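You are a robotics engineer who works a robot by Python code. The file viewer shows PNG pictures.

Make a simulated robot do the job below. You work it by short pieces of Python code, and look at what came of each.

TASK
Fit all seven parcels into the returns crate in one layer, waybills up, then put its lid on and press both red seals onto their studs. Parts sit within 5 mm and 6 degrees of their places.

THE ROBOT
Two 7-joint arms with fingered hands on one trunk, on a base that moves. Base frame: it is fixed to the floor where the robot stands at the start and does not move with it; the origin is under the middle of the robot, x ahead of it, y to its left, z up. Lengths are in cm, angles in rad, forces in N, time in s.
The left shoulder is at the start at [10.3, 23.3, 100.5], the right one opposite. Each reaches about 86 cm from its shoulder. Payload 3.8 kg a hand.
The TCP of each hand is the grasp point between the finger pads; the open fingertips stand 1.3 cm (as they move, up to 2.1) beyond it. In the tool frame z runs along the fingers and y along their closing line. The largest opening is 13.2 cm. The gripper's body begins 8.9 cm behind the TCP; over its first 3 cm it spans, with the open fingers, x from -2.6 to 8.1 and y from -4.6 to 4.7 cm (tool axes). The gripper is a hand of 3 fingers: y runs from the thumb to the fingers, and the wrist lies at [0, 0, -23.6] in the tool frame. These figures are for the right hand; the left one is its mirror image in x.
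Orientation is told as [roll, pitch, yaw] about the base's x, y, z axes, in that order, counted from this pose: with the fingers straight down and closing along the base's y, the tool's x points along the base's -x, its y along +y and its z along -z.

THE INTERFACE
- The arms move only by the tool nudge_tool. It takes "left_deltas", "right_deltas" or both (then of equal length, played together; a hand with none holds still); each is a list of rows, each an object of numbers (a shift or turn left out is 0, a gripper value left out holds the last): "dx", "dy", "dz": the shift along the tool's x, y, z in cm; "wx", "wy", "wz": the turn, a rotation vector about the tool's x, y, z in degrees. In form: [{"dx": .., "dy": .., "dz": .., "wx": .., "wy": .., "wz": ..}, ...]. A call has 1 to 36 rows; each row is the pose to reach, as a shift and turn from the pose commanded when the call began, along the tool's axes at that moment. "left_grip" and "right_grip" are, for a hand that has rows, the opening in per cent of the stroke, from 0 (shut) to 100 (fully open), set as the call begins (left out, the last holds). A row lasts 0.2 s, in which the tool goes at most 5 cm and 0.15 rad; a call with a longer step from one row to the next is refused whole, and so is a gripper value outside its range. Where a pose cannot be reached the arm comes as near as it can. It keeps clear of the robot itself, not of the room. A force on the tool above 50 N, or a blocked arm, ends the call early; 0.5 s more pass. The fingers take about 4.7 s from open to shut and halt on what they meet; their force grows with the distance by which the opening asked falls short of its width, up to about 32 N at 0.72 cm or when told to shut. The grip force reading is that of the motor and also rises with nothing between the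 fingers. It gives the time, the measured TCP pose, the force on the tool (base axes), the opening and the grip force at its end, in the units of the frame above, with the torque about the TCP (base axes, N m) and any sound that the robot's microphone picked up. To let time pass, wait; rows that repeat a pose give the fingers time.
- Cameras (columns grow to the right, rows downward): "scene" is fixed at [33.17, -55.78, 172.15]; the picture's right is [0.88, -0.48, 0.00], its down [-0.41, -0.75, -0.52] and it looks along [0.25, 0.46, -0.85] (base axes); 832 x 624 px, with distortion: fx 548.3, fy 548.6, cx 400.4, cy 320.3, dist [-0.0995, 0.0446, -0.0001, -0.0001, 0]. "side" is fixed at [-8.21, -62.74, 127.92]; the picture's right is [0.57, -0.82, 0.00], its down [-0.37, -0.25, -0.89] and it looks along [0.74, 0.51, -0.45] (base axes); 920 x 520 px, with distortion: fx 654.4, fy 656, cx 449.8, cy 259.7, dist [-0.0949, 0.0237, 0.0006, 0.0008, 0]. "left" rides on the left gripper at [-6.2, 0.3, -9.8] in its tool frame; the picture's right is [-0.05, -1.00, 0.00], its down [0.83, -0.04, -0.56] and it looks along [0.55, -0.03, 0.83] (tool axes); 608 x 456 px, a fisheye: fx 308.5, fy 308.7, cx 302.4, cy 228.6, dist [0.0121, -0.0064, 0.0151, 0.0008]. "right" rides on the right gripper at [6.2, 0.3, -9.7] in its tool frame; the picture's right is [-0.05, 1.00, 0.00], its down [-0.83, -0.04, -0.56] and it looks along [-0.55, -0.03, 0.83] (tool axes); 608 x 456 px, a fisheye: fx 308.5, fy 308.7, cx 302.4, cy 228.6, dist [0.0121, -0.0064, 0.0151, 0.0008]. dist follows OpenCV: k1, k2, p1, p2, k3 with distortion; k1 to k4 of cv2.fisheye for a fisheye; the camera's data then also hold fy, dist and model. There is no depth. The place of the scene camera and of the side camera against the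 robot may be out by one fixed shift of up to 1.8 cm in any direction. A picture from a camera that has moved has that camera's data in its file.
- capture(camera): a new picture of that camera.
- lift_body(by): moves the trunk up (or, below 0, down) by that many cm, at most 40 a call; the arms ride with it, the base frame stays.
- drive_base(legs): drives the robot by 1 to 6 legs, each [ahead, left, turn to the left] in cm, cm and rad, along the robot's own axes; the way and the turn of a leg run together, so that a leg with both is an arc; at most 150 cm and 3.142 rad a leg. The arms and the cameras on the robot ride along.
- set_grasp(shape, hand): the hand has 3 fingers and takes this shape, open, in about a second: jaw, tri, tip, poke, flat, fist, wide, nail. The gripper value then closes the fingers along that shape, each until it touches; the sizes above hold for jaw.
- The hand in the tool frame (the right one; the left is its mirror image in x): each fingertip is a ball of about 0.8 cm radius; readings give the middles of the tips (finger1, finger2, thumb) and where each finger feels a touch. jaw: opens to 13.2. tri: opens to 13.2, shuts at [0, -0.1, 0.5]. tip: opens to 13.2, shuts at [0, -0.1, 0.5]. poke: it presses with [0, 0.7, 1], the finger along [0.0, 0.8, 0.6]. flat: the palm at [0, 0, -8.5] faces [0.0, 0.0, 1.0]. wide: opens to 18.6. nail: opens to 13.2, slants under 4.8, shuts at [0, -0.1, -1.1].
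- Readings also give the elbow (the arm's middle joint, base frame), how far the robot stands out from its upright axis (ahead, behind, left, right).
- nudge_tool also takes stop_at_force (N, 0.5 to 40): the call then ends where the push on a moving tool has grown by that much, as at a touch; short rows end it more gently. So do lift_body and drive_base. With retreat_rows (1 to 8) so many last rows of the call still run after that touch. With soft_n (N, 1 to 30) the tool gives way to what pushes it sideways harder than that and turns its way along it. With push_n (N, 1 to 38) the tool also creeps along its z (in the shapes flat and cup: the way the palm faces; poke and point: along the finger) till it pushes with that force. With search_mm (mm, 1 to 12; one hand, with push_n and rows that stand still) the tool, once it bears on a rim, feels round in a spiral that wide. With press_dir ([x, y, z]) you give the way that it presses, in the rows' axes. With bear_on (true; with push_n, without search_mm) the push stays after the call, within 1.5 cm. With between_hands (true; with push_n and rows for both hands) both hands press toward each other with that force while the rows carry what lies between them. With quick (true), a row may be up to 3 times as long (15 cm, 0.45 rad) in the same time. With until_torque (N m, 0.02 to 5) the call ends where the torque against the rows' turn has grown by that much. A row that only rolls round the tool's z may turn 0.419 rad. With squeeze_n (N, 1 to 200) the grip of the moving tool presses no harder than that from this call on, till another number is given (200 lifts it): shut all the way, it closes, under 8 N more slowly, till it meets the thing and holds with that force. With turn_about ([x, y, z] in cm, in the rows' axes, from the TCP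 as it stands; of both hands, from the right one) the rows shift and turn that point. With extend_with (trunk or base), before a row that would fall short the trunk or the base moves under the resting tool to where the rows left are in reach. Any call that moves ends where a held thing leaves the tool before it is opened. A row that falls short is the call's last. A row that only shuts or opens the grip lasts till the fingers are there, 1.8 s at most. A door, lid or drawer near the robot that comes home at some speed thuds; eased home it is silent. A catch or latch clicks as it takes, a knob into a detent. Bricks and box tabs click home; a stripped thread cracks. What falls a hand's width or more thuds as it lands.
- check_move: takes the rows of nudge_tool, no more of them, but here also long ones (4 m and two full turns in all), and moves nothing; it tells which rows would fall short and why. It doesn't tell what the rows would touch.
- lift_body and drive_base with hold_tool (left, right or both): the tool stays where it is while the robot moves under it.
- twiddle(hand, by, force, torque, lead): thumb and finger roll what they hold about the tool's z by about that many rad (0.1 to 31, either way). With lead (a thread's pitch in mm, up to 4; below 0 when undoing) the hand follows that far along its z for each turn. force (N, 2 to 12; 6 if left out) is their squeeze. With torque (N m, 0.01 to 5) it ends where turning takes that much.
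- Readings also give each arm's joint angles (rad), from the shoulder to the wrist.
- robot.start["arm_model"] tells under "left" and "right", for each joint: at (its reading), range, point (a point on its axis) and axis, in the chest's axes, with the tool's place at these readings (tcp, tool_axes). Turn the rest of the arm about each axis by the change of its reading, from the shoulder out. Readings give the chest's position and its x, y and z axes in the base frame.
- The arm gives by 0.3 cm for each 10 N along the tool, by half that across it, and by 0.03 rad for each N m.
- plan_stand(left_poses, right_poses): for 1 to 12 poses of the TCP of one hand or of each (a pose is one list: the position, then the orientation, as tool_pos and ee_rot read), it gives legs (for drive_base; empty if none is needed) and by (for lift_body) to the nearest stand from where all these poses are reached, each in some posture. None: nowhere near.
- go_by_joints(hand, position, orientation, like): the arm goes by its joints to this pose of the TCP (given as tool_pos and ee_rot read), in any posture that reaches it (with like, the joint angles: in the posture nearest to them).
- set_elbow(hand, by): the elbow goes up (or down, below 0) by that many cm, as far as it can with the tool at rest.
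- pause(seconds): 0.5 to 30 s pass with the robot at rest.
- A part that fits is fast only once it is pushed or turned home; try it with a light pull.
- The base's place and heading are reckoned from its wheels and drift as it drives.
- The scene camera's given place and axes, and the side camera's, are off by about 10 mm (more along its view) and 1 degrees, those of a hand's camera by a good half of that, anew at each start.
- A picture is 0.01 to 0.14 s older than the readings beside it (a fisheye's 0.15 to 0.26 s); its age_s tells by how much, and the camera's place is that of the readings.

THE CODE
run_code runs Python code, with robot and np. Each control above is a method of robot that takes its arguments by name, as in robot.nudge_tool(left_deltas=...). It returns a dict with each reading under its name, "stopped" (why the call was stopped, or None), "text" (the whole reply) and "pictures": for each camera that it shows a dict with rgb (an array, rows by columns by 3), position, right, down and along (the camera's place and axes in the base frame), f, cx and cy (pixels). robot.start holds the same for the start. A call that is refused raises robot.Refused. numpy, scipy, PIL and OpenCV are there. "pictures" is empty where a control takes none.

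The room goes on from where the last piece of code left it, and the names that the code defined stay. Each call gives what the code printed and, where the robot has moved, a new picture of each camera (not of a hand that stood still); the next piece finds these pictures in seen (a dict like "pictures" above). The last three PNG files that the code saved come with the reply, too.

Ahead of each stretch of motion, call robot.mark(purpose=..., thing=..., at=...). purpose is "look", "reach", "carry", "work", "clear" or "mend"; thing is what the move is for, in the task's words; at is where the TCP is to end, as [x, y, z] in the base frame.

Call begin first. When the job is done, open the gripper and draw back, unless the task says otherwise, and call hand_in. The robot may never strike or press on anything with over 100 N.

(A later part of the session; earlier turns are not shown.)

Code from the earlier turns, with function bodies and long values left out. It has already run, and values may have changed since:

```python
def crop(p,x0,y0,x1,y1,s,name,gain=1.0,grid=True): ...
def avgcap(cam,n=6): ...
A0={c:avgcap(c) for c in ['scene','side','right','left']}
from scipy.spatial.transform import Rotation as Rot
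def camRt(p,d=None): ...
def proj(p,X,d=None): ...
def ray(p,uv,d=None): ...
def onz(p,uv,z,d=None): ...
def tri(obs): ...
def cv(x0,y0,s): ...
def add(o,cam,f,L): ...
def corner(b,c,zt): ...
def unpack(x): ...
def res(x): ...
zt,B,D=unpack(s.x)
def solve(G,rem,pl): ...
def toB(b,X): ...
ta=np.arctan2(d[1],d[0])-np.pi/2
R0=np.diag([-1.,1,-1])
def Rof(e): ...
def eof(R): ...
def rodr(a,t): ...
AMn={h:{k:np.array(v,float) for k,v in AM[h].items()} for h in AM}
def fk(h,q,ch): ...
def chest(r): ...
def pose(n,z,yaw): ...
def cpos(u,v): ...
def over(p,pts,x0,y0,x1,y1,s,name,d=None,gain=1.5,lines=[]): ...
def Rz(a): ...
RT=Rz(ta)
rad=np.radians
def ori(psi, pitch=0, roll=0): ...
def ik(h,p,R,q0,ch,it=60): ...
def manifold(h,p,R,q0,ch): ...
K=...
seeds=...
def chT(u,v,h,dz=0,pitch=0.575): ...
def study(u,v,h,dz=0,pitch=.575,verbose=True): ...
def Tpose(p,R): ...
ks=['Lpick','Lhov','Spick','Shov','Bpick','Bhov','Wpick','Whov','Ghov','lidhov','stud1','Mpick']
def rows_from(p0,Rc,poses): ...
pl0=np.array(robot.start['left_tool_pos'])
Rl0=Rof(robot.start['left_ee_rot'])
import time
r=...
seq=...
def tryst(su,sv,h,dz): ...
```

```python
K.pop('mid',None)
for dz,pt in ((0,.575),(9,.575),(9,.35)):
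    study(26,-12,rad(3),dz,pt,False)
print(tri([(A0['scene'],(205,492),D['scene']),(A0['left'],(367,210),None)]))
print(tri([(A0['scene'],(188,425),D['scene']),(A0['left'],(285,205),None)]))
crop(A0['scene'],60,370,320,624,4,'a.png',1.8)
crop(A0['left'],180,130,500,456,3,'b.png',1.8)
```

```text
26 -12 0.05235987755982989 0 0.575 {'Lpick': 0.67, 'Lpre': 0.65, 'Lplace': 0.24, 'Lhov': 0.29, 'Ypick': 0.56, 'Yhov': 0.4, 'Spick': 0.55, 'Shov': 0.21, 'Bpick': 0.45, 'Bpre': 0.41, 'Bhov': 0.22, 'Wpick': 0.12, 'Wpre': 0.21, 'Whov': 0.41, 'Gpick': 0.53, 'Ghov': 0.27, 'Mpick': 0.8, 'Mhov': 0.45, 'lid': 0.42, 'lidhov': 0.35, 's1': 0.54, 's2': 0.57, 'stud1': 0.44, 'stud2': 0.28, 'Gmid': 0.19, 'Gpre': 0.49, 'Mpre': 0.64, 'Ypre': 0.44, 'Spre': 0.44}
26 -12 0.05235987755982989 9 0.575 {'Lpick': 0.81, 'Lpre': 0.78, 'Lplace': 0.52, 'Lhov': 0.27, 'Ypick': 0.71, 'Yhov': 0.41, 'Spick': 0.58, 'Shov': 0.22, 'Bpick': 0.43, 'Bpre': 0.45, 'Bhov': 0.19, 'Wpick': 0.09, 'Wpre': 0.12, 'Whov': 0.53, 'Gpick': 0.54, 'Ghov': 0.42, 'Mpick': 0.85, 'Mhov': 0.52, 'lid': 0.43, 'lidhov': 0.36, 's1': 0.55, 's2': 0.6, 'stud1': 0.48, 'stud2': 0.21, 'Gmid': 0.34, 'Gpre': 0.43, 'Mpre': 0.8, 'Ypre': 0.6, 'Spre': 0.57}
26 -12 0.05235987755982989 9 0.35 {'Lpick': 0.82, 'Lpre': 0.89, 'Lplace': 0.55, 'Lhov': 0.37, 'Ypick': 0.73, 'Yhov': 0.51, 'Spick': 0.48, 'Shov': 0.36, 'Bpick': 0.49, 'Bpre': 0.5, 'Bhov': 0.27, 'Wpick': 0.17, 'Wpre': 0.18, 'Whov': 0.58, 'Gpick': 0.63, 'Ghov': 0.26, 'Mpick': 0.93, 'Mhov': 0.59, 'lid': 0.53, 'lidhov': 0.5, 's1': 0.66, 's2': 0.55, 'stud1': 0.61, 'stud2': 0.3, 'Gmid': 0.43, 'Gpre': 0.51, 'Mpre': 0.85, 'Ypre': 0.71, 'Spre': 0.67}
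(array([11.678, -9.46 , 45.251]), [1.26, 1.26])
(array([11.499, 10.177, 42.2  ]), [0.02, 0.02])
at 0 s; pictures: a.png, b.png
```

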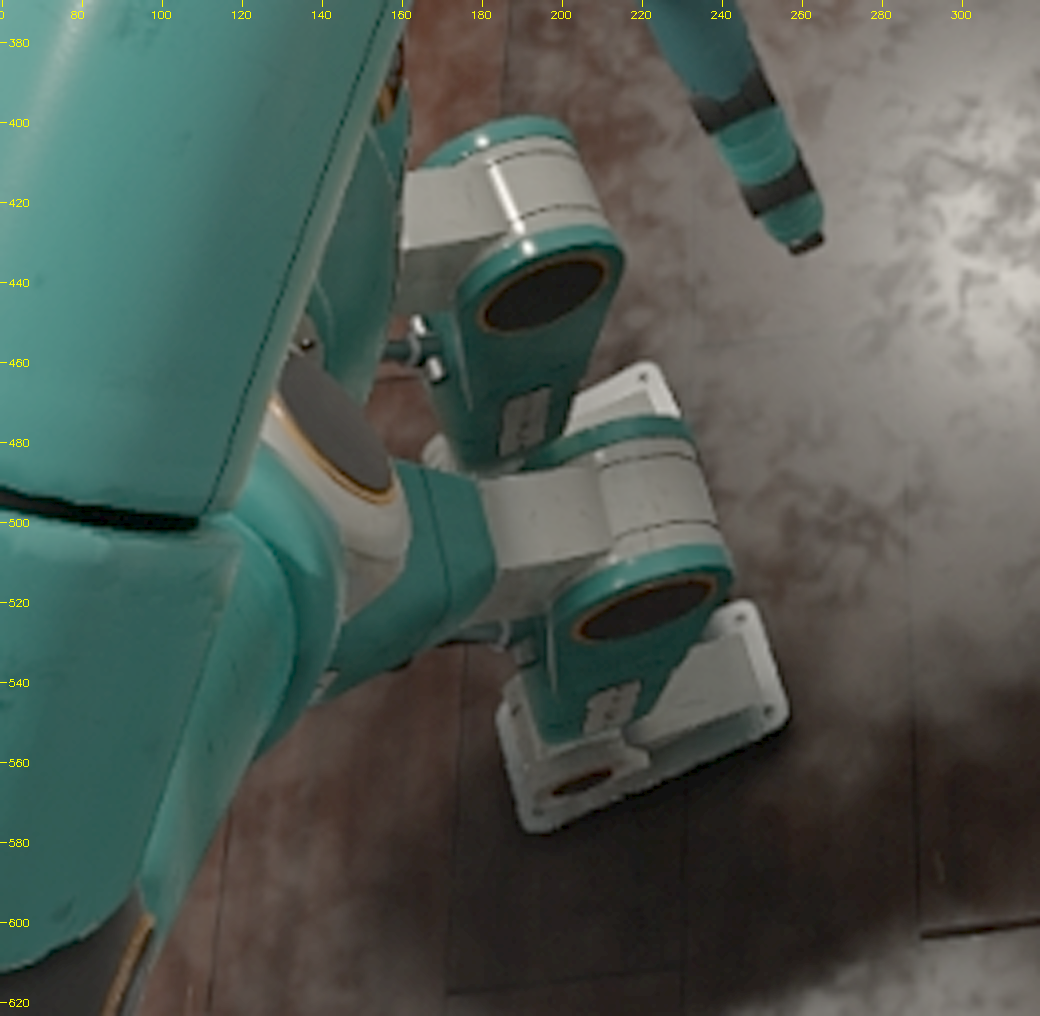

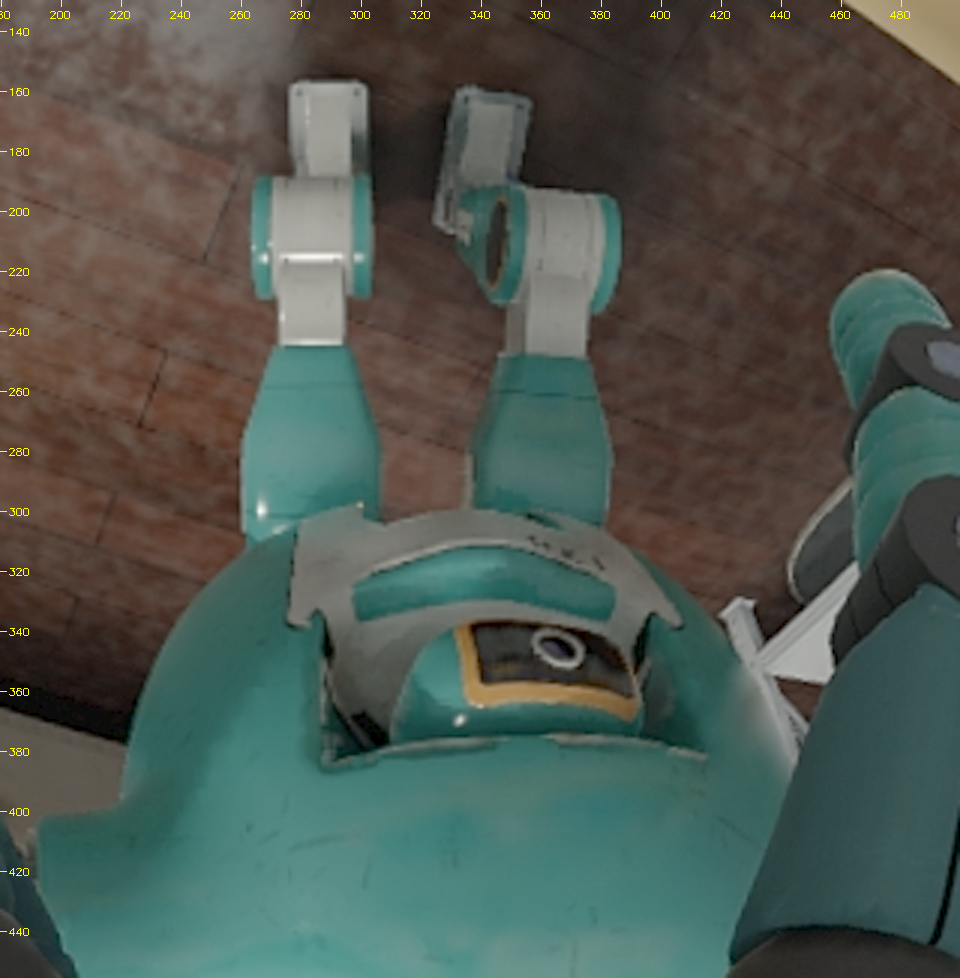

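```python
def line_uz(o1,o2):
    A=[];b=[]
    for p,uv,d in (o1,o2):
        t,v=ray(p,uv,d); t=RT.T@t; v=RT.T@v[0]; A.append([v[2],-v[0]]); b.append(v[2]*t[0]-v[0]*t[2])
    return np.linalg.solve(A,b)
print(line_uz((A0['right'],(216,93),D['right']),(A0['side'],(228,325),D['side'])),line_uz((A0['right'],(241,78),D['right']),(A0['side'],(238,432),D['side'])))
robot.mark(purpose='reach',thing='long brown parcel',at=[94.0,24.3,81.0])
r=robot.lift_body(by=9); print(r['text']); last=r
```

```text
[45.736 48.127] [47.715  0.659]
time_s: 1.6
left_tool_pos: [43.35, 7.64, 109.04]
left_ee_rot: [0.0, 0.003, 0.001]
left_ft_force: [0.2, 0.5, 0.0]
left_wrist_torque: [0.0, -0.02, 0.03]
left_finger_gap: 13.2
left_finger_force: 0.0
left_shape: jaw
left_fingertips: [[-1.17, 7.41, 0.55], [1.21, 7.37, 0.54], [-0.02, -7.5, 0.36]]
left_joint angles: [2.175, 0.894, -0.904, 1.731, -1.197, 2.012, -0.108]
left_elbow: [37.8, 33.39, 118.87]
right_tool_pos: [30.58, -21.38, 120.29]
right_ee_rot: [-0.001, 0.001, 0.0]
right_ft_force: [1.0, -1.4, -0.1]
right_wrist_torque: [0.0, 0.01, -0.01]
right_finger_gap: 13.2
right_finger_force: 0.0
right_shape: jaw
right_fingertips: [[1.24, 7.46, 0.51], [-1.24, 7.38, 0.51], [0.02, -7.51, 0.38]]
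right_joint angles: [0.543, 2.56, 0.634, 1.772, -0.445, 1.796, 2.375]
right_elbow: [9.93, -40.83, 134.49]
trunk travel left (down, up): [-38.3, 9.8]
robot x, y, heading: [0.13, 0.36, 0.003]
stands out: [52.1, 28.0, 40.6, 48.9]
chest position: [3.93, 0.05, 108.25]
chest axes: [[0.8992, 0.0, -0.4376], [0.0, 1.0, 0.0001], [0.4376, -0.0001, 0.8992]]
at 2 s; pictures: scene, right, left, side
```

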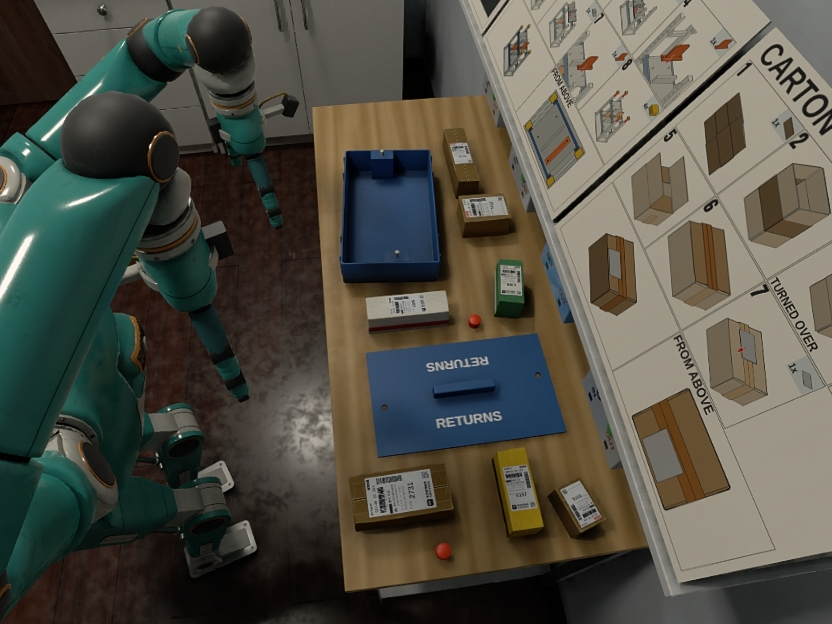

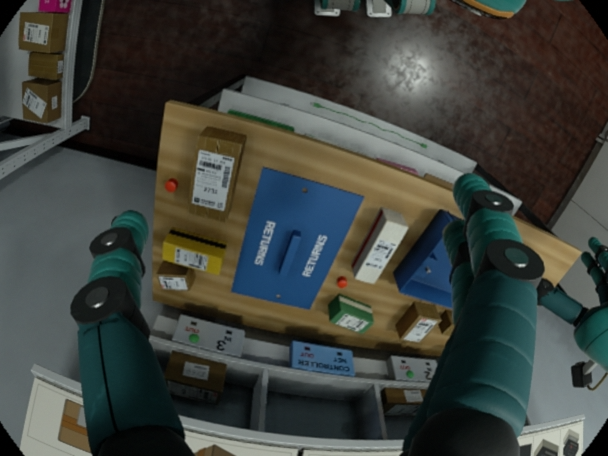

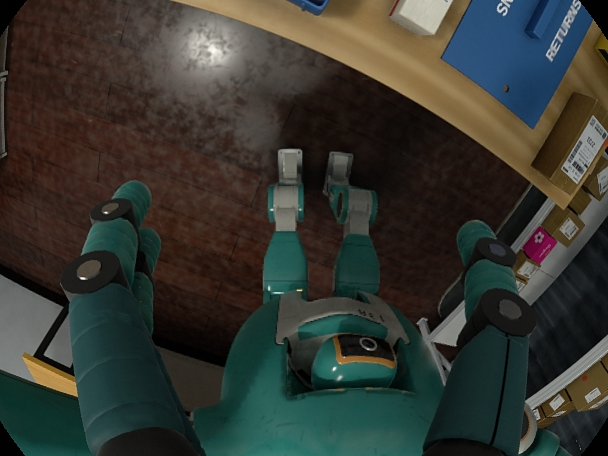

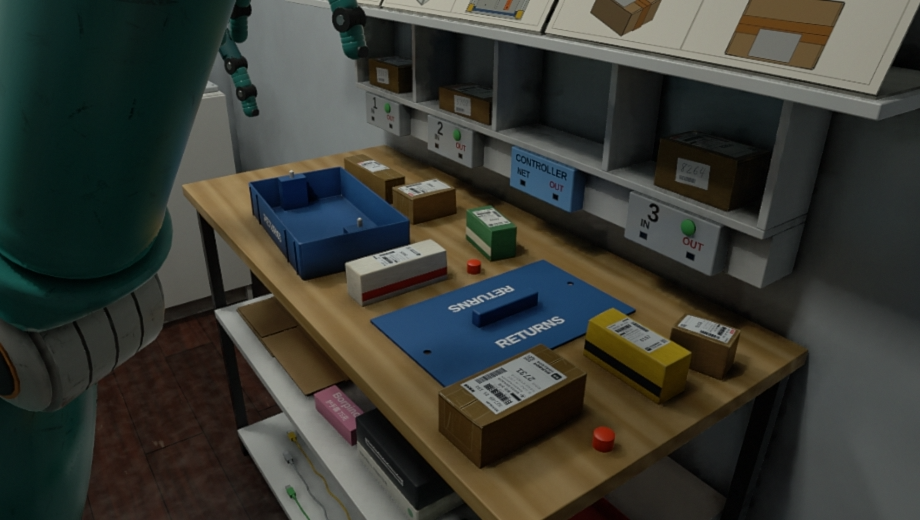

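```python
A1={c:avgcap(c) for c in ['scene','side','right','left']}; S1=last
pl0=np.array(last['left_tool_pos']); Rl0=Rof(last['left_ee_rot'])
K['mid']=([66,10,90],ori(90)); K['st']=([64,22,97],ori(90,-15))
seqs=[['st','Lpre','Lpick','Lpre','Lhov','Lplace','Lhov','mid','Ypre','Ypick'],['Ypick','mid','Yhov','Spre','Spick','Spre','mid','Shov'],['st','Shov','Wpre','Wpick','Whov','mid','Bpre','Bpick','mid','Bhov'],['st','Bhov','Gpre','Gpick','Gmid','Ghov'],['Mpick','Mhov','lid','lidhov','stud1','mid','s2','mid','stud2']]
def tryst(u,v,h):
    h=rad(h); body=np.array([u,v,0]); out=[]
    for sq in seqs:
        ps=[(Rz(-h)@(np.array(K[k][0])-body),Rz(-h)@K[k][1]) for k in sq]
        try: t=robot.check_move(left_deltas=rows_from(pl0,Rl0,ps))['text'].split('\n')[0]
        except robot.Refused as e: t=str(e)
        if 'every' not in t:
            m=re.search(r'row ([\d, ]+) \((.*?);',t); out.append(([sq[int(i)-1] for i in m.group(1).split(',')],m.group(2)) if m else t)
    print(u,v,round(np.degrees(h)),out)
for a in ((27,-12.5,0),(27,-12.5,3),(25,-11,3),(28,-14,-3),(26,-15,0)): tryst(*a)
pr0=np.array(last['right_tool_pos']); Rr0=Rof(last['right_ee_rot'])
print(robot.check_move(right_deltas=rows_from(pr0,Rr0,[([30,-40,100],ori(-30)),([22,-52,82],ori(-60))]))['text'])
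```

```text
27 -12.5 0 []
27 -12.5 3 []
25 -11 3 []
28 -14 -3 []
26 -15 0 []
every row is in reach
right fingertips at the last pose, as now bent (base frame): [[27.7, -47.2, 81.5], [28.9, -49.3, 81.5], [15.4, -55.7, 81.6]]
at 2 s; pictures: scene, side
```

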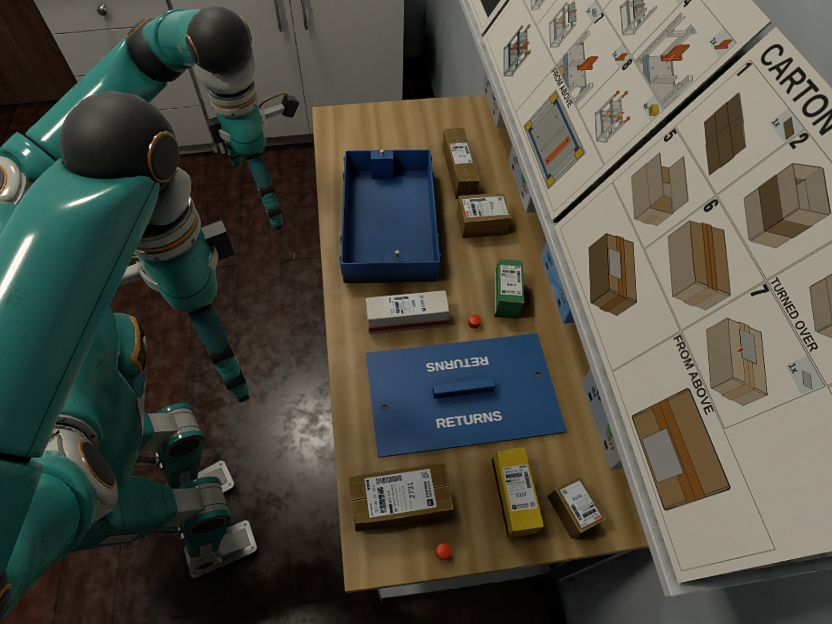

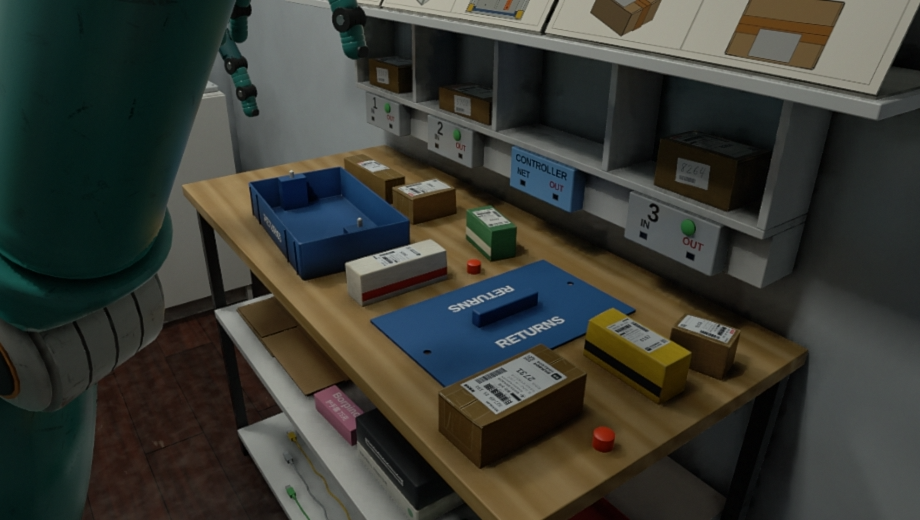

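```python
from scipy.spatial.transform import Slerp
from scipy.ndimage import gaussian_filter1d
def meas(r=None,h='left'):
    r=r or last; return RT.T@np.array(r[h+'_tool_pos']),RT.T@Rof(r[h+'_ee_rot'])
CMD={h:meas(last,h) for h in ('left','right')}
def path(start,wps,vmax=4.2,wmax=0.135,smooth=1.5,n=None,nmin=2):
    P=np.array([start[0]]+[w[0] for w in wps],float); Rs=Rot.from_matrix([start[1]]+[w[1] for w in wps])
    c=np.maximum(np.linalg.norm(np.diff(P,axis=0),axis=1)/vmax,(Rs[:-1].inv()*Rs[1:]).magnitude()/wmax)+1e-4
    s=np.r_[0,np.cumsum(c)]; N=800; ss=np.linspace(0,s[-1],N)
    Q=Slerp(s,Rs)(ss).as_quat()
    for i in range(1,N):
        if Q[i]@Q[i-1]<0: Q[i]*=-1
    X=np.c_[np.stack([np.interp(ss,s,P[:,k]) for k in range(3)],1),Q]
    if len(wps)>1 and smooth>0:
        E=np.r_[2*X[0]-X[:0:-1],X,2*X[-1]-X[-2::-1]]; X=gaussian_filter1d(E,min(smooth/vmax/s[-1]*N,N/5),axis=0)[N-1:2*N-1]
    if n is None: n=min(36,max(nmin,int(np.ceil(s[-1]+2))))
    w=np.minimum(1,np.minimum(np.arange(n)+1,n-np.arange(n))/3.); f=np.cumsum(w)/w.sum()
    Y=np.stack([np.interp(f*(N-1),np.arange(N),X[:,k]) for k in range(7)],1)
    return [(y[:3],Rot.from_quat(y[3:]).as_matrix()) for y in Y]
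def ang(R):
    return np.degrees(Rot.from_matrix(R@R0.T).as_euler('ZYX'))*[1,1,-1]
def show(r):
    p,R=meas(r); print('t',r['time_s'],'stopped',r['stopped'],'| p',p.round(2),'ori',ang(R).round(2),'| cmd-p',(CMD['left'][0]-p).round(2),'F',(RT.T@r['left_ft_force']).round(1),'gap',r['left_finger_gap'],r['left_finger_force'])
    print('   tips',r['left_fingertips'],'q',r['left_joint angles'],'elbow',(RT.T@r['left_elbow']).round(0),'chest',r['chest position'])
    for k in r:
        if k not in robot.start: print('   ',k,r[k])
def go(wps,grip=None,vmax=4.2,wmax=0.135,smooth=1.5,hold=0,nmin=2,**kw):
    global last
    ps=path(CMD['left'],wps,vmax,wmax,smooth,nmin=nmin); ps=ps+[ps[-1]]*hold
    if grip is not None: kw['left_grip']=float(grip)
    r=robot.nudge_tool(left_deltas=rows_from(*CMD['left'],ps),**kw); last=r
    CMD['left']=meas(r) if r['stopped'] else ps[-1]
    show(r); return r
def mark(pu,th,p): robot.mark(purpose=pu,thing=th,at=[round(float(v),1) for v in RT@np.array(p,float)])
gl=(RT.T@[36,34,100],RT.T@ori(55,-10)); gr=(RT.T@[20,-52,85],RT.T@ori(-60))
pl=path(CMD['left'],[gl],n=16); pr=path(CMD['right'],[(RT.T@[29,-40,101],RT.T@ori(-30)),gr],n=16,smooth=6)
mark('reach','long brown parcel',[78.9,56.6,81])
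last=robot.nudge_tool(left_deltas=rows_from(*CMD['left'],pl),right_deltas=rows_from(*CMD['right'],pr),left_grip=56)
CMD['left']=pl[-1]; CMD['right']=pr[-1]; show(last)
A2={c:avgcap(c,3) for c in ['scene','side','right','left']}; S2=last
print(last['text'])
```

```text
t 5.8 stopped None | p [21.27 44.59 99.96] ori [76.55 -9.91  0.06] | cmd-p [-0.01  0.13  0.04] F [-0.2 -0.6 -0.1] gap 7.34 0.0
   tips [[-1.21, 4.36, 0.47], [1.21, 4.4, 0.52], [0.01, -4.58, 0.48]] q [2.138, 1.885, -1.257, 2.347, -1.251, 1.723, 0.353] elbow [ -5.  55. 119.] chest [3.79, 0.03, 108.43]
    left joints allow a turn about the tool's z of [3.316, -2.618]
    right joints allow a turn about the tool's z of [0.175, -5.76]
time_s: 5.8
left_tool_pos: [35.96, 33.88, 99.96]
left_ee_rot: [-0.001, -0.173, 0.966]
left_ft_force: [-0.4, -0.5, -0.1]
left_wrist_torque: [0.01, -0.02, 0.01]
left_finger_gap: 7.34
left_finger_force: 0.0
left_shape: jaw
left_fingertips: [[-1.21, 4.36, 0.47], [1.21, 4.4, 0.52], [0.01, -4.58, 0.48]]
left_joint angles: [2.138, 1.885, -1.257, 2.347, -1.251, 1.723, 0.353]
left_elbow: [14.84, 53.29, 119.05]
right_tool_pos: [19.91, -51.9, 84.9]
right_ee_rot: [-0.003, 0.0, -1.048]
right_ft_force: [1.1, 0.1, 1.0]
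right_wrist_torque: [-0.01, 0.0, 0.04]
right_finger_gap: 13.2
right_finger_force: 0.1
right_shape: jaw
right_fingertips: [[1.24, 7.46, 0.51], [-1.24, 7.38, 0.51], [0.02, -7.51, 0.38]]
right_joint angles: [-0.733, 1.117, 1.141, 2.265, -1.592, 1.618, 2.754]
right_elbow: [-9.98, -53.16, 107.13]
left joints allow a turn about the tool's z of: [3.316, -2.618]
right joints allow a turn about the tool's z of: [0.175, -5.76]
trunk travel left (down, up): [-38.3, 9.8]
robot x, y, heading: [0.12, 0.36, 0.003]
stands out: [42.2, 28.0, 60.9, 59.3]
chest position: [3.79, 0.03, 108.43]
chest axes: [[0.9003, 0.0, -0.4354], [0.0, 1.0, 0.0], [0.4354, 0.0, 0.9003]]
at 6 s; pictures: scene, right, left, side
```

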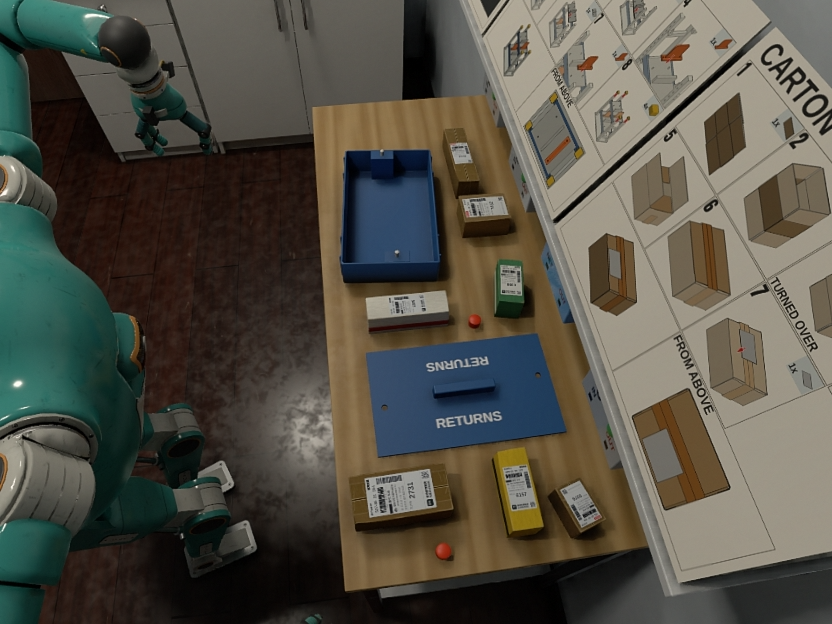

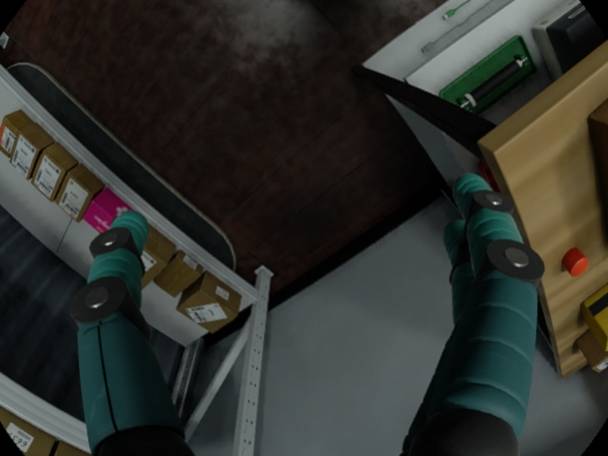

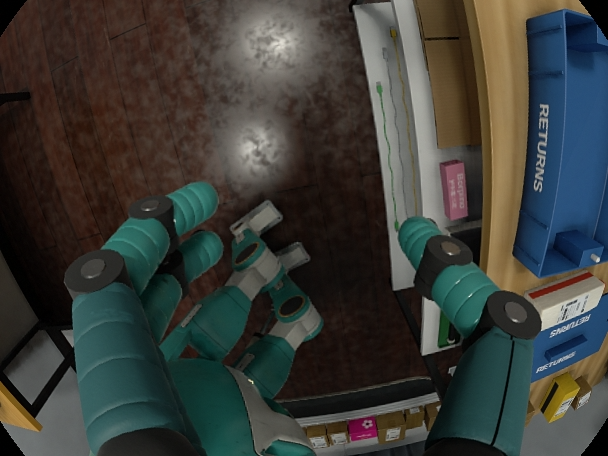

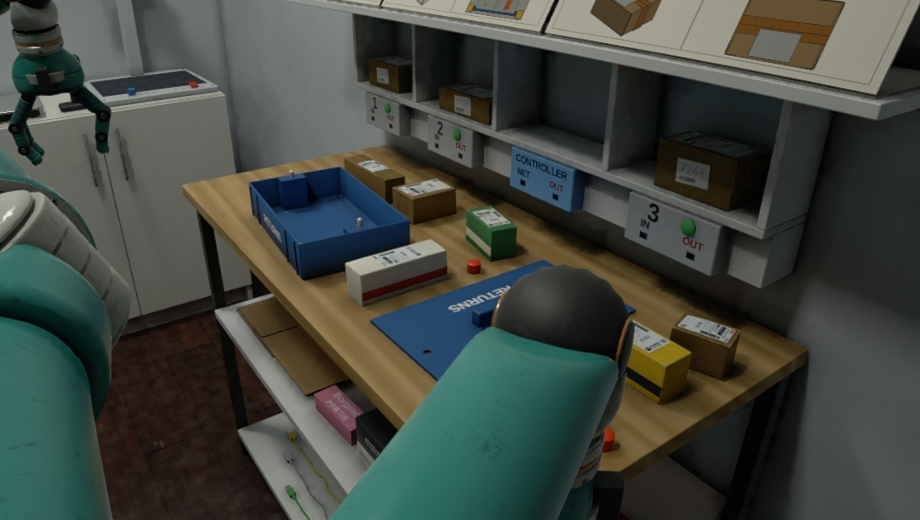

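```python
th=ta; goal=(RT@[26.5,-12.5,0])[:2]
V=np.array([[np.sin(th),-(1-np.cos(th))],[1-np.cos(th),np.sin(th)]])/th
al=np.linalg.solve(V,goal); print(goal,al)
prev=last
last=robot.drive_base(legs=[[float(al[0]),float(al[1]),float(th)]]); print(last['text'])
for h in CMD:
    p0,Rm0=meas(prev,h); p1,Rm1=meas(last,h); dR=Rm1@Rm0.T
    CMD[h]=(p1+dR@(CMD[h][0]-p0),dR@CMD[h][1])
show(last); print(RT.T@np.r_[last['robot x, y, heading'][:2],0])
A3={c:avgcap(c,3) for c in ['scene','side','right','left']}; S3=last
```

```text
[ 20.185 -21.239] [ 23.884 -17.261]
time_s: 11.9
left_tool_pos: [56.69, 12.23, 99.86]
left_ee_rot: [-0.002, -0.175, 0.731]
left_ft_force: [0.0, -0.1, -0.9]
left_wrist_torque: [0.02, -0.03, 0.03]
left_finger_gap: 7.35
left_finger_force: 0.0
left_shape: jaw
left_fingertips: [[-1.14, 4.5, 0.48], [1.21, 4.51, 0.5], [0.01, -4.58, 0.48]]
left_joint angles: [2.138, 1.881, -1.255, 2.347, -1.253, 1.724, 0.349]
left_elbow: [41.05, 36.17, 119.23]
right_tool_pos: [21.58, -67.62, 84.89]
right_ee_rot: [-0.002, 0.001, -1.277]
right_ft_force: [0.5, -0.2, 0.0]
right_wrist_torque: [0.01, 0.02, 0.03]
right_finger_gap: 13.2
right_finger_force: 0.1
right_shape: jaw
right_fingertips: [[1.24, 7.46, 0.51], [-1.24, 7.38, 0.51], [0.02, -7.51, 0.38]]
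right_joint angles: [-0.733, 1.115, 1.143, 2.267, -1.59, 1.618, 2.754]
right_elbow: [-7.74, -62.3, 107.28]
trunk travel left (down, up): [-38.4, 9.8]
robot x, y, heading: [13.94, -12.98, -0.229]
stands out: [42.3, 28.0, 60.8, 59.3]
chest position: [17.8, -13.48, 108.34]
chest axes: [[0.8767, -0.2045, -0.4355], [0.2272, 0.9738, 0.0], [0.4241, -0.0989, 0.9002]]
stops so far: 1
stopped in leg 1: the robot was blocked (the scanner: something stands in the base's way); the commanded pose is now the measured one
t 11.9 stopped stopped in leg 1: the robot was blocked (the scanner: something stands in the base's way); the commanded pose is now the measured one | p [48.43 31.91 99.86] ori [ 63.09 -10.03   0.11] | cmd-p [0.02 0.12 0.04] F [ 0.  -0.1 -0.9] gap 7.35 0.0
   tips [[-1.14, 4.5, 0.48], [1.21, 4.51, 0.5], [0.01, -4.58, 0.48]] q [2.138, 1.881, -1.255, 2.347, -1.253, 1.724, 0.349] elbow [ 25.  49. 119.] chest [17.8, -13.48, 108.34]
    stops so far 1
    stopped in leg 1 the robot was blocked (the scanner: something stands in the base's way); the commanded pose is now the measured one
[17.691 -7.059  0.   ]
at 12 s; pictures: scene, right, left, side
```

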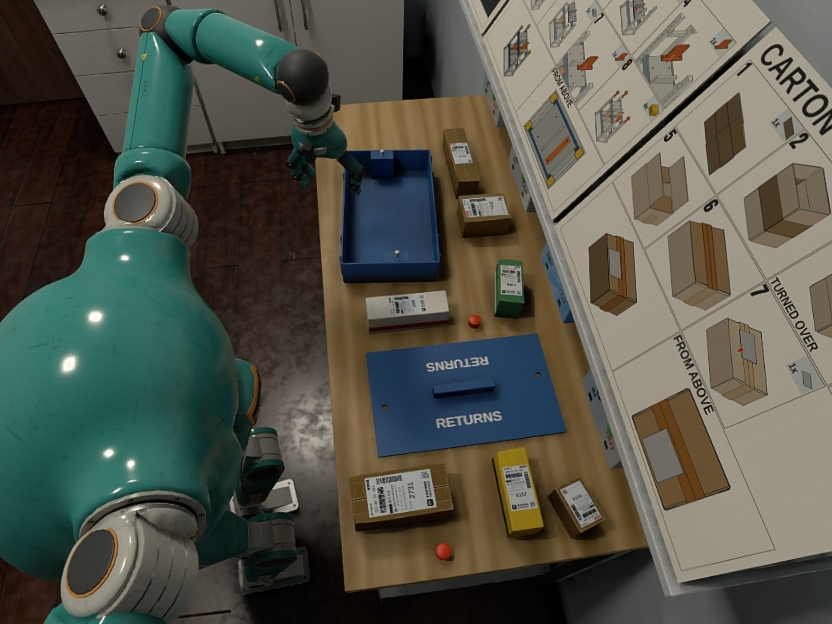

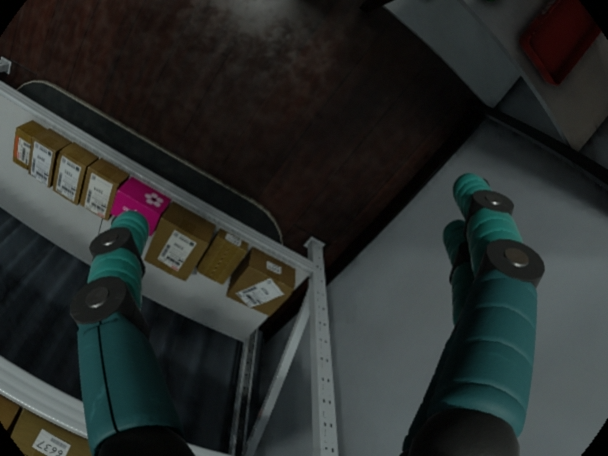

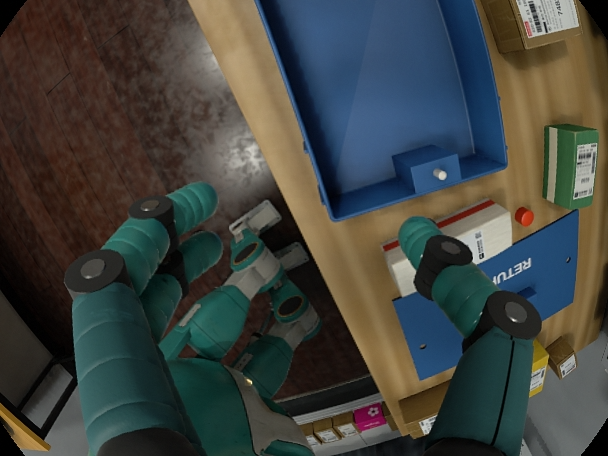

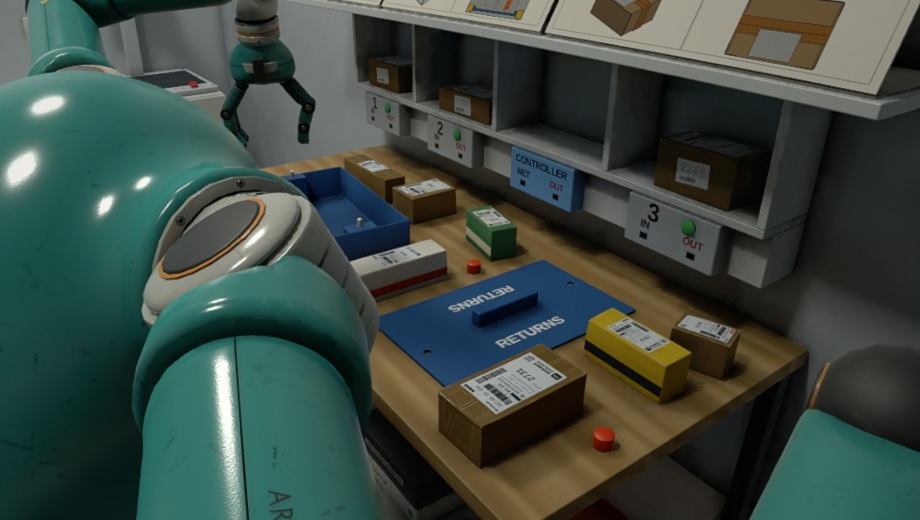

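```python
def tryst(u,v,h,seqs=seqs):
    bx,by,bh=last['robot x, y, heading']; b0=RT.T@[bx,by,0]; dR=Rz(bh-ta-rad(h)); body=np.array([u,v,0]); out=[]
    for sq in seqs:
        ps=[(dR@(np.array(K[k][0])-body)+b0,dR@K[k][1]) for k in sq]
        try: t=robot.check_move(left_deltas=rows_from(*CMD['left'],ps))['text'].split('\n')[0]
        except robot.Refused as e: t=str(e)
        if 'every' not in t:
            m=re.search(r'row ([\d, ]+) \((.*?;.*?);',t); out.append(([sq[int(i)-1] for i in m.group(1).split(',')],m.group(2)) if m else t)
    print(u,v,h,out)
for a in ((17.5,-7,-10),(17.5,-7,-15),(17.5,-7,-20),(17.5,-10,-10),(17.5,-10,-15),(17.5,-13,-10),(17.5,-13,-5),(17.5,-4,-20),(17.5,-4,-25)): tryst(*a)
def chT(u,v,h,dz=0,pitch=0): return (Rz(h)@np.array([3.8,-.3,108.3])+[u,v,0],Rz(h)@rodr(np.array([0,1.,0]),.451))
seeds=[last['left_joint angles'],[1.3,2.1,-1.5,1.2,-1.1,1.1,0]]
study(17.5,-8,rad(-13))
```

```text
Traceback (most recent call last):
  File "code17", line 11, in <module>
    for a in ((17.5,-7,-10),(17.5,-7,-15),(17.5,-7,-20),(17.5,-10,-10),(17.5,-10,-15),(17.5,-13,-10),(17.5,-13,-5),(17.5,-4,-20),(17.5,-4,-25)): tryst(*a)
                                                                                                                                                 ~~~~~^^^^
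  File "code17", line 9, in tryst
    m=re.search(r'row ([\d, ]+) \((.*?;.*?);',t); out.append(([sq[int(i)-1] for i in m.group(1).split(',')],m.group(2)) if m else t)
      ^^
NameError: name 're' is not defined. Did you forget to import 're'?
at 12 s; pictures: scene, side
```

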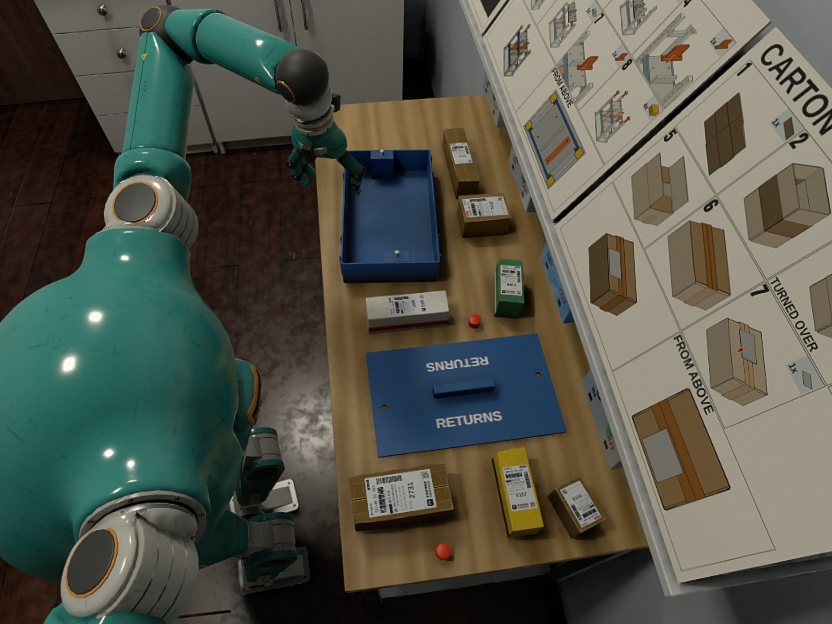

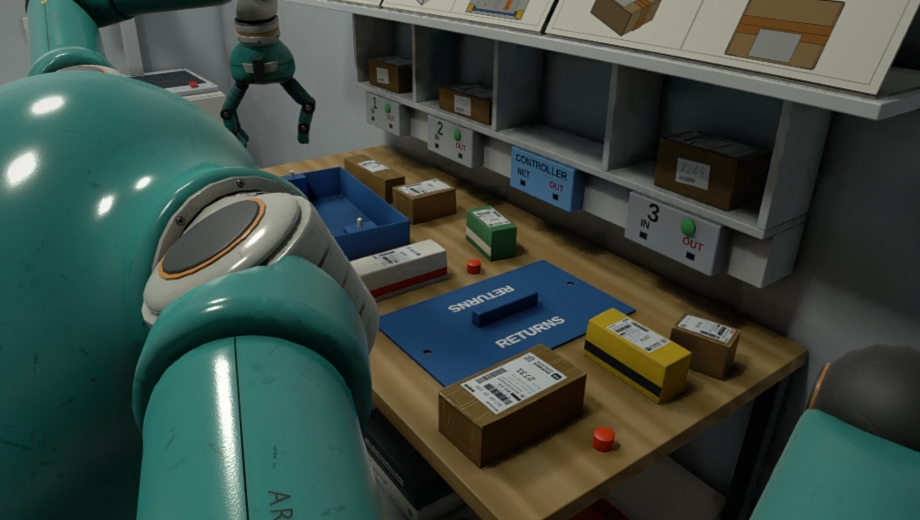

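```python
import re
for a in ((17.5,-7,-10),(17.5,-7,-15),(17.5,-7,-20),(17.5,-10,-10),(17.5,-10,-15),(17.5,-13,-10),(17.5,-13,-5),(17.5,-4,-20)): tryst(*a)
def chT(u,v,h,dz=0,pitch=0): return (Rz(h)@np.array([3.8,-.3,108.3])+[u,v,0],Rz(h)@rodr(np.array([0,1.,0]),.451))
seeds=[last['left_joint angles'],[1.3,2.1,-1.5,1.2,-1.1,1.1,0]]
study(17.5,-8,rad(-13))
```

```text
17.5 -7 -10 [(['Spick'], 'row 5: the arm is stretched; short by 1.2 cm and 0.0 rad')]
17.5 -7 -15 []
17.5 -7 -20 [(['Shov'], 'row 8: joint 2 at its end (1 is at the shoulder); short by 14.4 cm and 0.087 rad'), (['Shov', 'Wpre', 'Bhov'], 'row 2: joint 2 at its end (1 is at the shoulder); short by 13.4 cm and 0.175 rad'), (['Bhov', 'Gpre'], 'row 2: joint 2 at its end (1 is at the shoulder); short by 3.5 cm and 0.052 rad')]
17.5 -10 -10 []
17.5 -10 -15 []
17.5 -13 -10 []
17.5 -13 -5 [(['Lpick'], 'row 3: the arm is stretched; short by 1.1 cm and 0.035 rad')]
17.5 -4 -20 [(['Shov'], 'row 8: joint 2 at its end (1 is at the shoulder); short by 12.9 cm and 0.087 rad'), (['Shov', 'Wpre', 'Bhov'], 'row 2: joint 2 at its end (1 is at the shoulder); short by 12.1 cm and 0.157 rad'), (['Bhov'], 'row 2: joint 2 at its end (1 is at the shoulder); short by 2.1 cm and 0.035 rad')]
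Lpick margin 0.75 [ 1.55  1.57 -1.61  0.78 -1.46  1.19 -0.14] elbow z 98..114 best 110
Lpre margin 0.77 [ 0.46  1.8  -0.22  1.22 -1.7   1.22  0.02] elbow z 95..118 best 113
Lplace margin 0.55 [ 1.89  1.93 -1.99  1.47 -1.22  1.46  1.52] elbow z 102..116 best 116
Lhov margin 0.46 [ 0.51  2.1  -0.6   1.45 -1.    1.54  1.45] elbow z 113..127 best 121
Ypick margin 0.77 [ 2.15  0.57 -1.77  1.22 -1.25  1.23  1.25] elbow z 94..122 best 114
Yhov margin 0.34 [ 1.89  2.22 -1.59  2.   -1.32  1.39  0.3 ] elbow z 107..132 best 118
Spick margin 0.65 [ 2.05  0.29 -1.59  0.68 -1.6   1.34  1.39] elbow z 100..114 best 108
Shov margin 0.13 [ 1.34  2.44 -1.58  1.7  -0.83  0.87 -0.49] elbow z 109..131 best 125
Bpick margin 0.56 [ 2.36  0.65 -1.84  1.95 -1.33  1.05  0.34] elbow z 96..132 best 121
Bpre margin 0.57 [ 2.29  0.74 -1.5   1.94 -1.27  1.39  0.32] elbow z 104..135 best 120
Bhov margin 0.10 [ 1.93  2.47 -1.56  2.23 -1.3   1.46  0.31] elbow z 105..129 best 118
Wpick margin 0.24 [ 0.62  1.45 -0.09  2.27 -1.64  1.71 -0.46] elbow z 96..120 best 103
Wpre margin 0.27 [ 0.79  1.68 -0.06  2.24 -1.35  1.71 -0.45] elbow z 104..119 best 111
Whov margin 0.47 [ 1.97  2.1  -1.59  1.88 -1.31  1.47  0.34] elbow z 111..132 best 118
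Gpick margin 0.70 [ 0.83  1.4  -0.3   1.81 -1.95  1.29 -1.01] elbow z 84..121 best 102
Ghov margin 0.42 [ 0.95  2.15 -1.15  1.34 -1.05  1.59  1.19] elbow z 112..126 best 122
Mpick margin 0.94 [ 0.27  1.6   0.1   1.51 -1.68  1.06 -1.29] elbow z 86..117 best 107
Mhov margin 0.42 [ 1.8   2.15 -1.59  1.69 -1.71  1.41  0.13] elbow z 109..131 best 118
lid margin 0.60 [ 2.17  1.17 -1.92  1.91 -1.42  1.08 -0.24] elbow z 93..126 best 117
lidhov margin 0.26 [ 1.74  2.31 -1.57  1.86 -1.25  1.33  0.05] elbow z 104..132 best 120
s1 margin 0.73 [ 1.94  1.47 -1.77  1.79 -1.44  1.15  0.91] elbow z 92..123 best 115
s2 margin 0.80 [ 2.15  0.42 -1.7   1.46 -1.38  1.21  0.89] elbow z 92..124 best 113
stud1 margin 0.38 [ 1.33  2.18 -1.56  1.29 -0.91  1.2  -0.46] elbow z 106..125 best 121
stud2 margin 0.31 [ 0.97  2.25 -0.82  2.2  -1.17  1.07  0.6 ] elbow z 108..132 best 125
Gmid margin 0.51 [ 0.58  2.05 -0.29  1.99 -1.59  1.47  0.56] elbow z 116..132 best 121
Gpre margin 0.59 [ 0.83  1.54 -0.16  1.92 -1.79  1.41 -0.96] elbow z 92..121 best 107
Mpre margin 0.53 [ 1.76  2.03 -1.54  1.64 -1.37  0.93 -1.33] elbow z 112..129 best 118
Ypre margin 0.68 [ 2.29  0.66 -1.74  1.37 -1.18  1.32  1.33] elbow z 101..128 best 119
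Spre margin 0.69 [ 2.28  0.51 -1.78  1.17 -1.4   1.32  1.63] elbow z 99..125 best 117
mid margin 0.40 [ 1.59  1.55 -0.97  2.11 -1.41  1.59  1.2 ] elbow z 101..127 best 113
st margin 0.27 [ 2.64  1.81 -2.02  2.14 -1.38  1.74  0.99] elbow z 113..122 best 120
17.5 -8 -0.22689280275926285 0 0.575 {'Lpick': 0.75, 'Lpre': 0.77, 'Lplace': 0.55, 'Lhov': 0.46, 'Ypick': 0.77, 'Yhov': 0.34, 'Spick': 0.65, 'Shov': 0.13, 'Bpick': 0.56, 'Bpre': 0.57, 'Bhov': 0.1, 'Wpick': 0.24, 'Wpre': 0.27, 'Whov': 0.47, 'Gpick': 0.7, 'Ghov': 0.42, 'Mpick': 0.94, 'Mhov': 0.42, 'lid': 0.6, 'lidhov': 0.26, 's1': 0.73, 's2': 0.8, 'stud1': 0.38, 'stud2': 0.31, 'Gmid': 0.51, 'Gpre': 0.59, 'Mpre': 0.53, 'Ypre': 0.68, 'Spre': 0.69, 'mid': 0.4, 'st': 0.27}
at 12 s; pictures: scene, side
```

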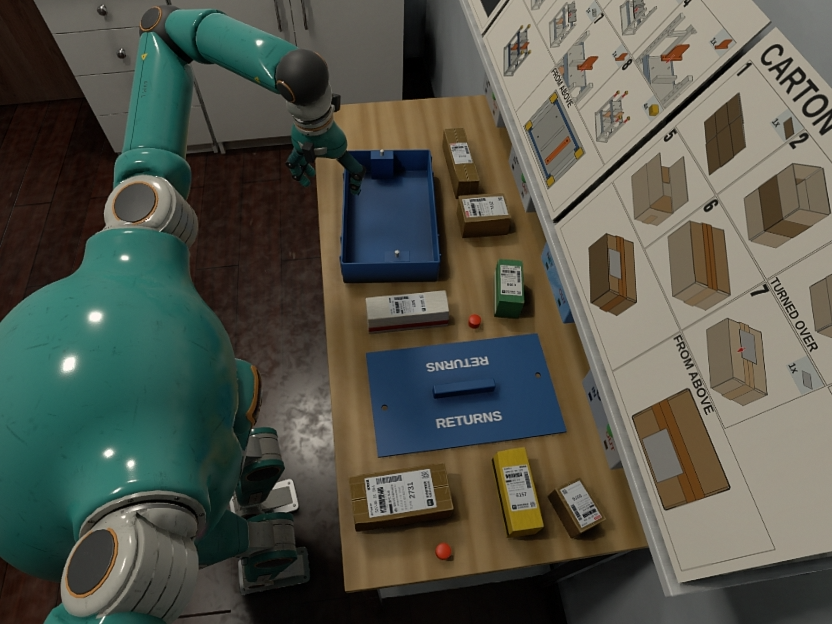

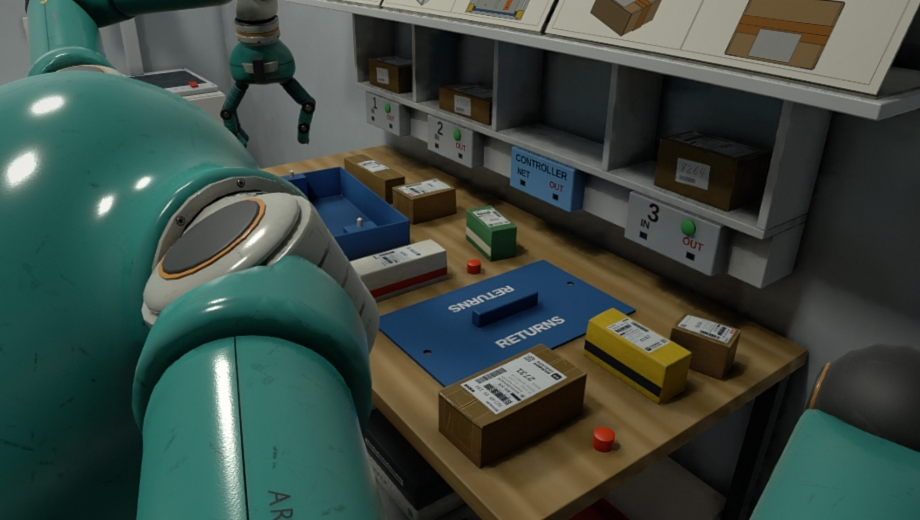

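```python
tryst(16.6,-10.5,-12)
def drive_to(u,v,h):
    global last
    bx,by,bh=last['robot x, y, heading']; th=ta+rad(h)-bh
    g=(Rz(-bh)@(RT@[u,v,0]-[bx,by,0]))[:2]
    V=np.array([[np.sin(th),-(1-np.cos(th))],[1-np.cos(th),np.sin(th)]])/th if abs(th)>1e-4 else np.eye(2)
    al=np.linalg.solve(V,g); prev=last
    last=robot.drive_base(legs=[[float(al[0]),float(al[1]),float(th)]])
    for hh in CMD:
        p0,Rm0=meas(prev,hh); p1,Rm1=meas(last,hh); dR=Rm1@Rm0.T
        CMD[hh]=(p1,Rm1) if last['stopped'] else (p1+dR@(CMD[hh][0]-p0),dR@CMD[hh][1])
    show(last); print(RT.T@np.r_[last['robot x, y, heading'][:2],0],np.degrees(last['robot x, y, heading'][2]-ta))
CMD={h:meas(last,h) for h in CMD}
mark('reach','long brown parcel',[78.9,56.6,81])
drive_to(16.8,-10.5,-12)
A4={c:avgcap(c,3) for c in ['scene','side','left']}; S4=last
```

```text
16.6 -10.5 -12 []
t 13.5 stopped None | p [ 58.8   15.58 100.01] ori [43.03 -9.91  0.06] | cmd-p [0. 0. 0.] F [ 0.2 -0.6  0.4] gap 7.35 0.0
   tips [[-1.14, 4.5, 0.48], [1.21, 4.51, 0.5], [0.01, -4.58, 0.48]] q [2.138, 1.881, -1.255, 2.347, -1.253, 1.724, 0.349] elbow [ 42.  39. 119.] chest [15.1, -17.57, 108.37]
    stops so far 1
[16.556 -9.967  0.   ] -12.084152671128543
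at 14 s; pictures: scene, right, left, side
```

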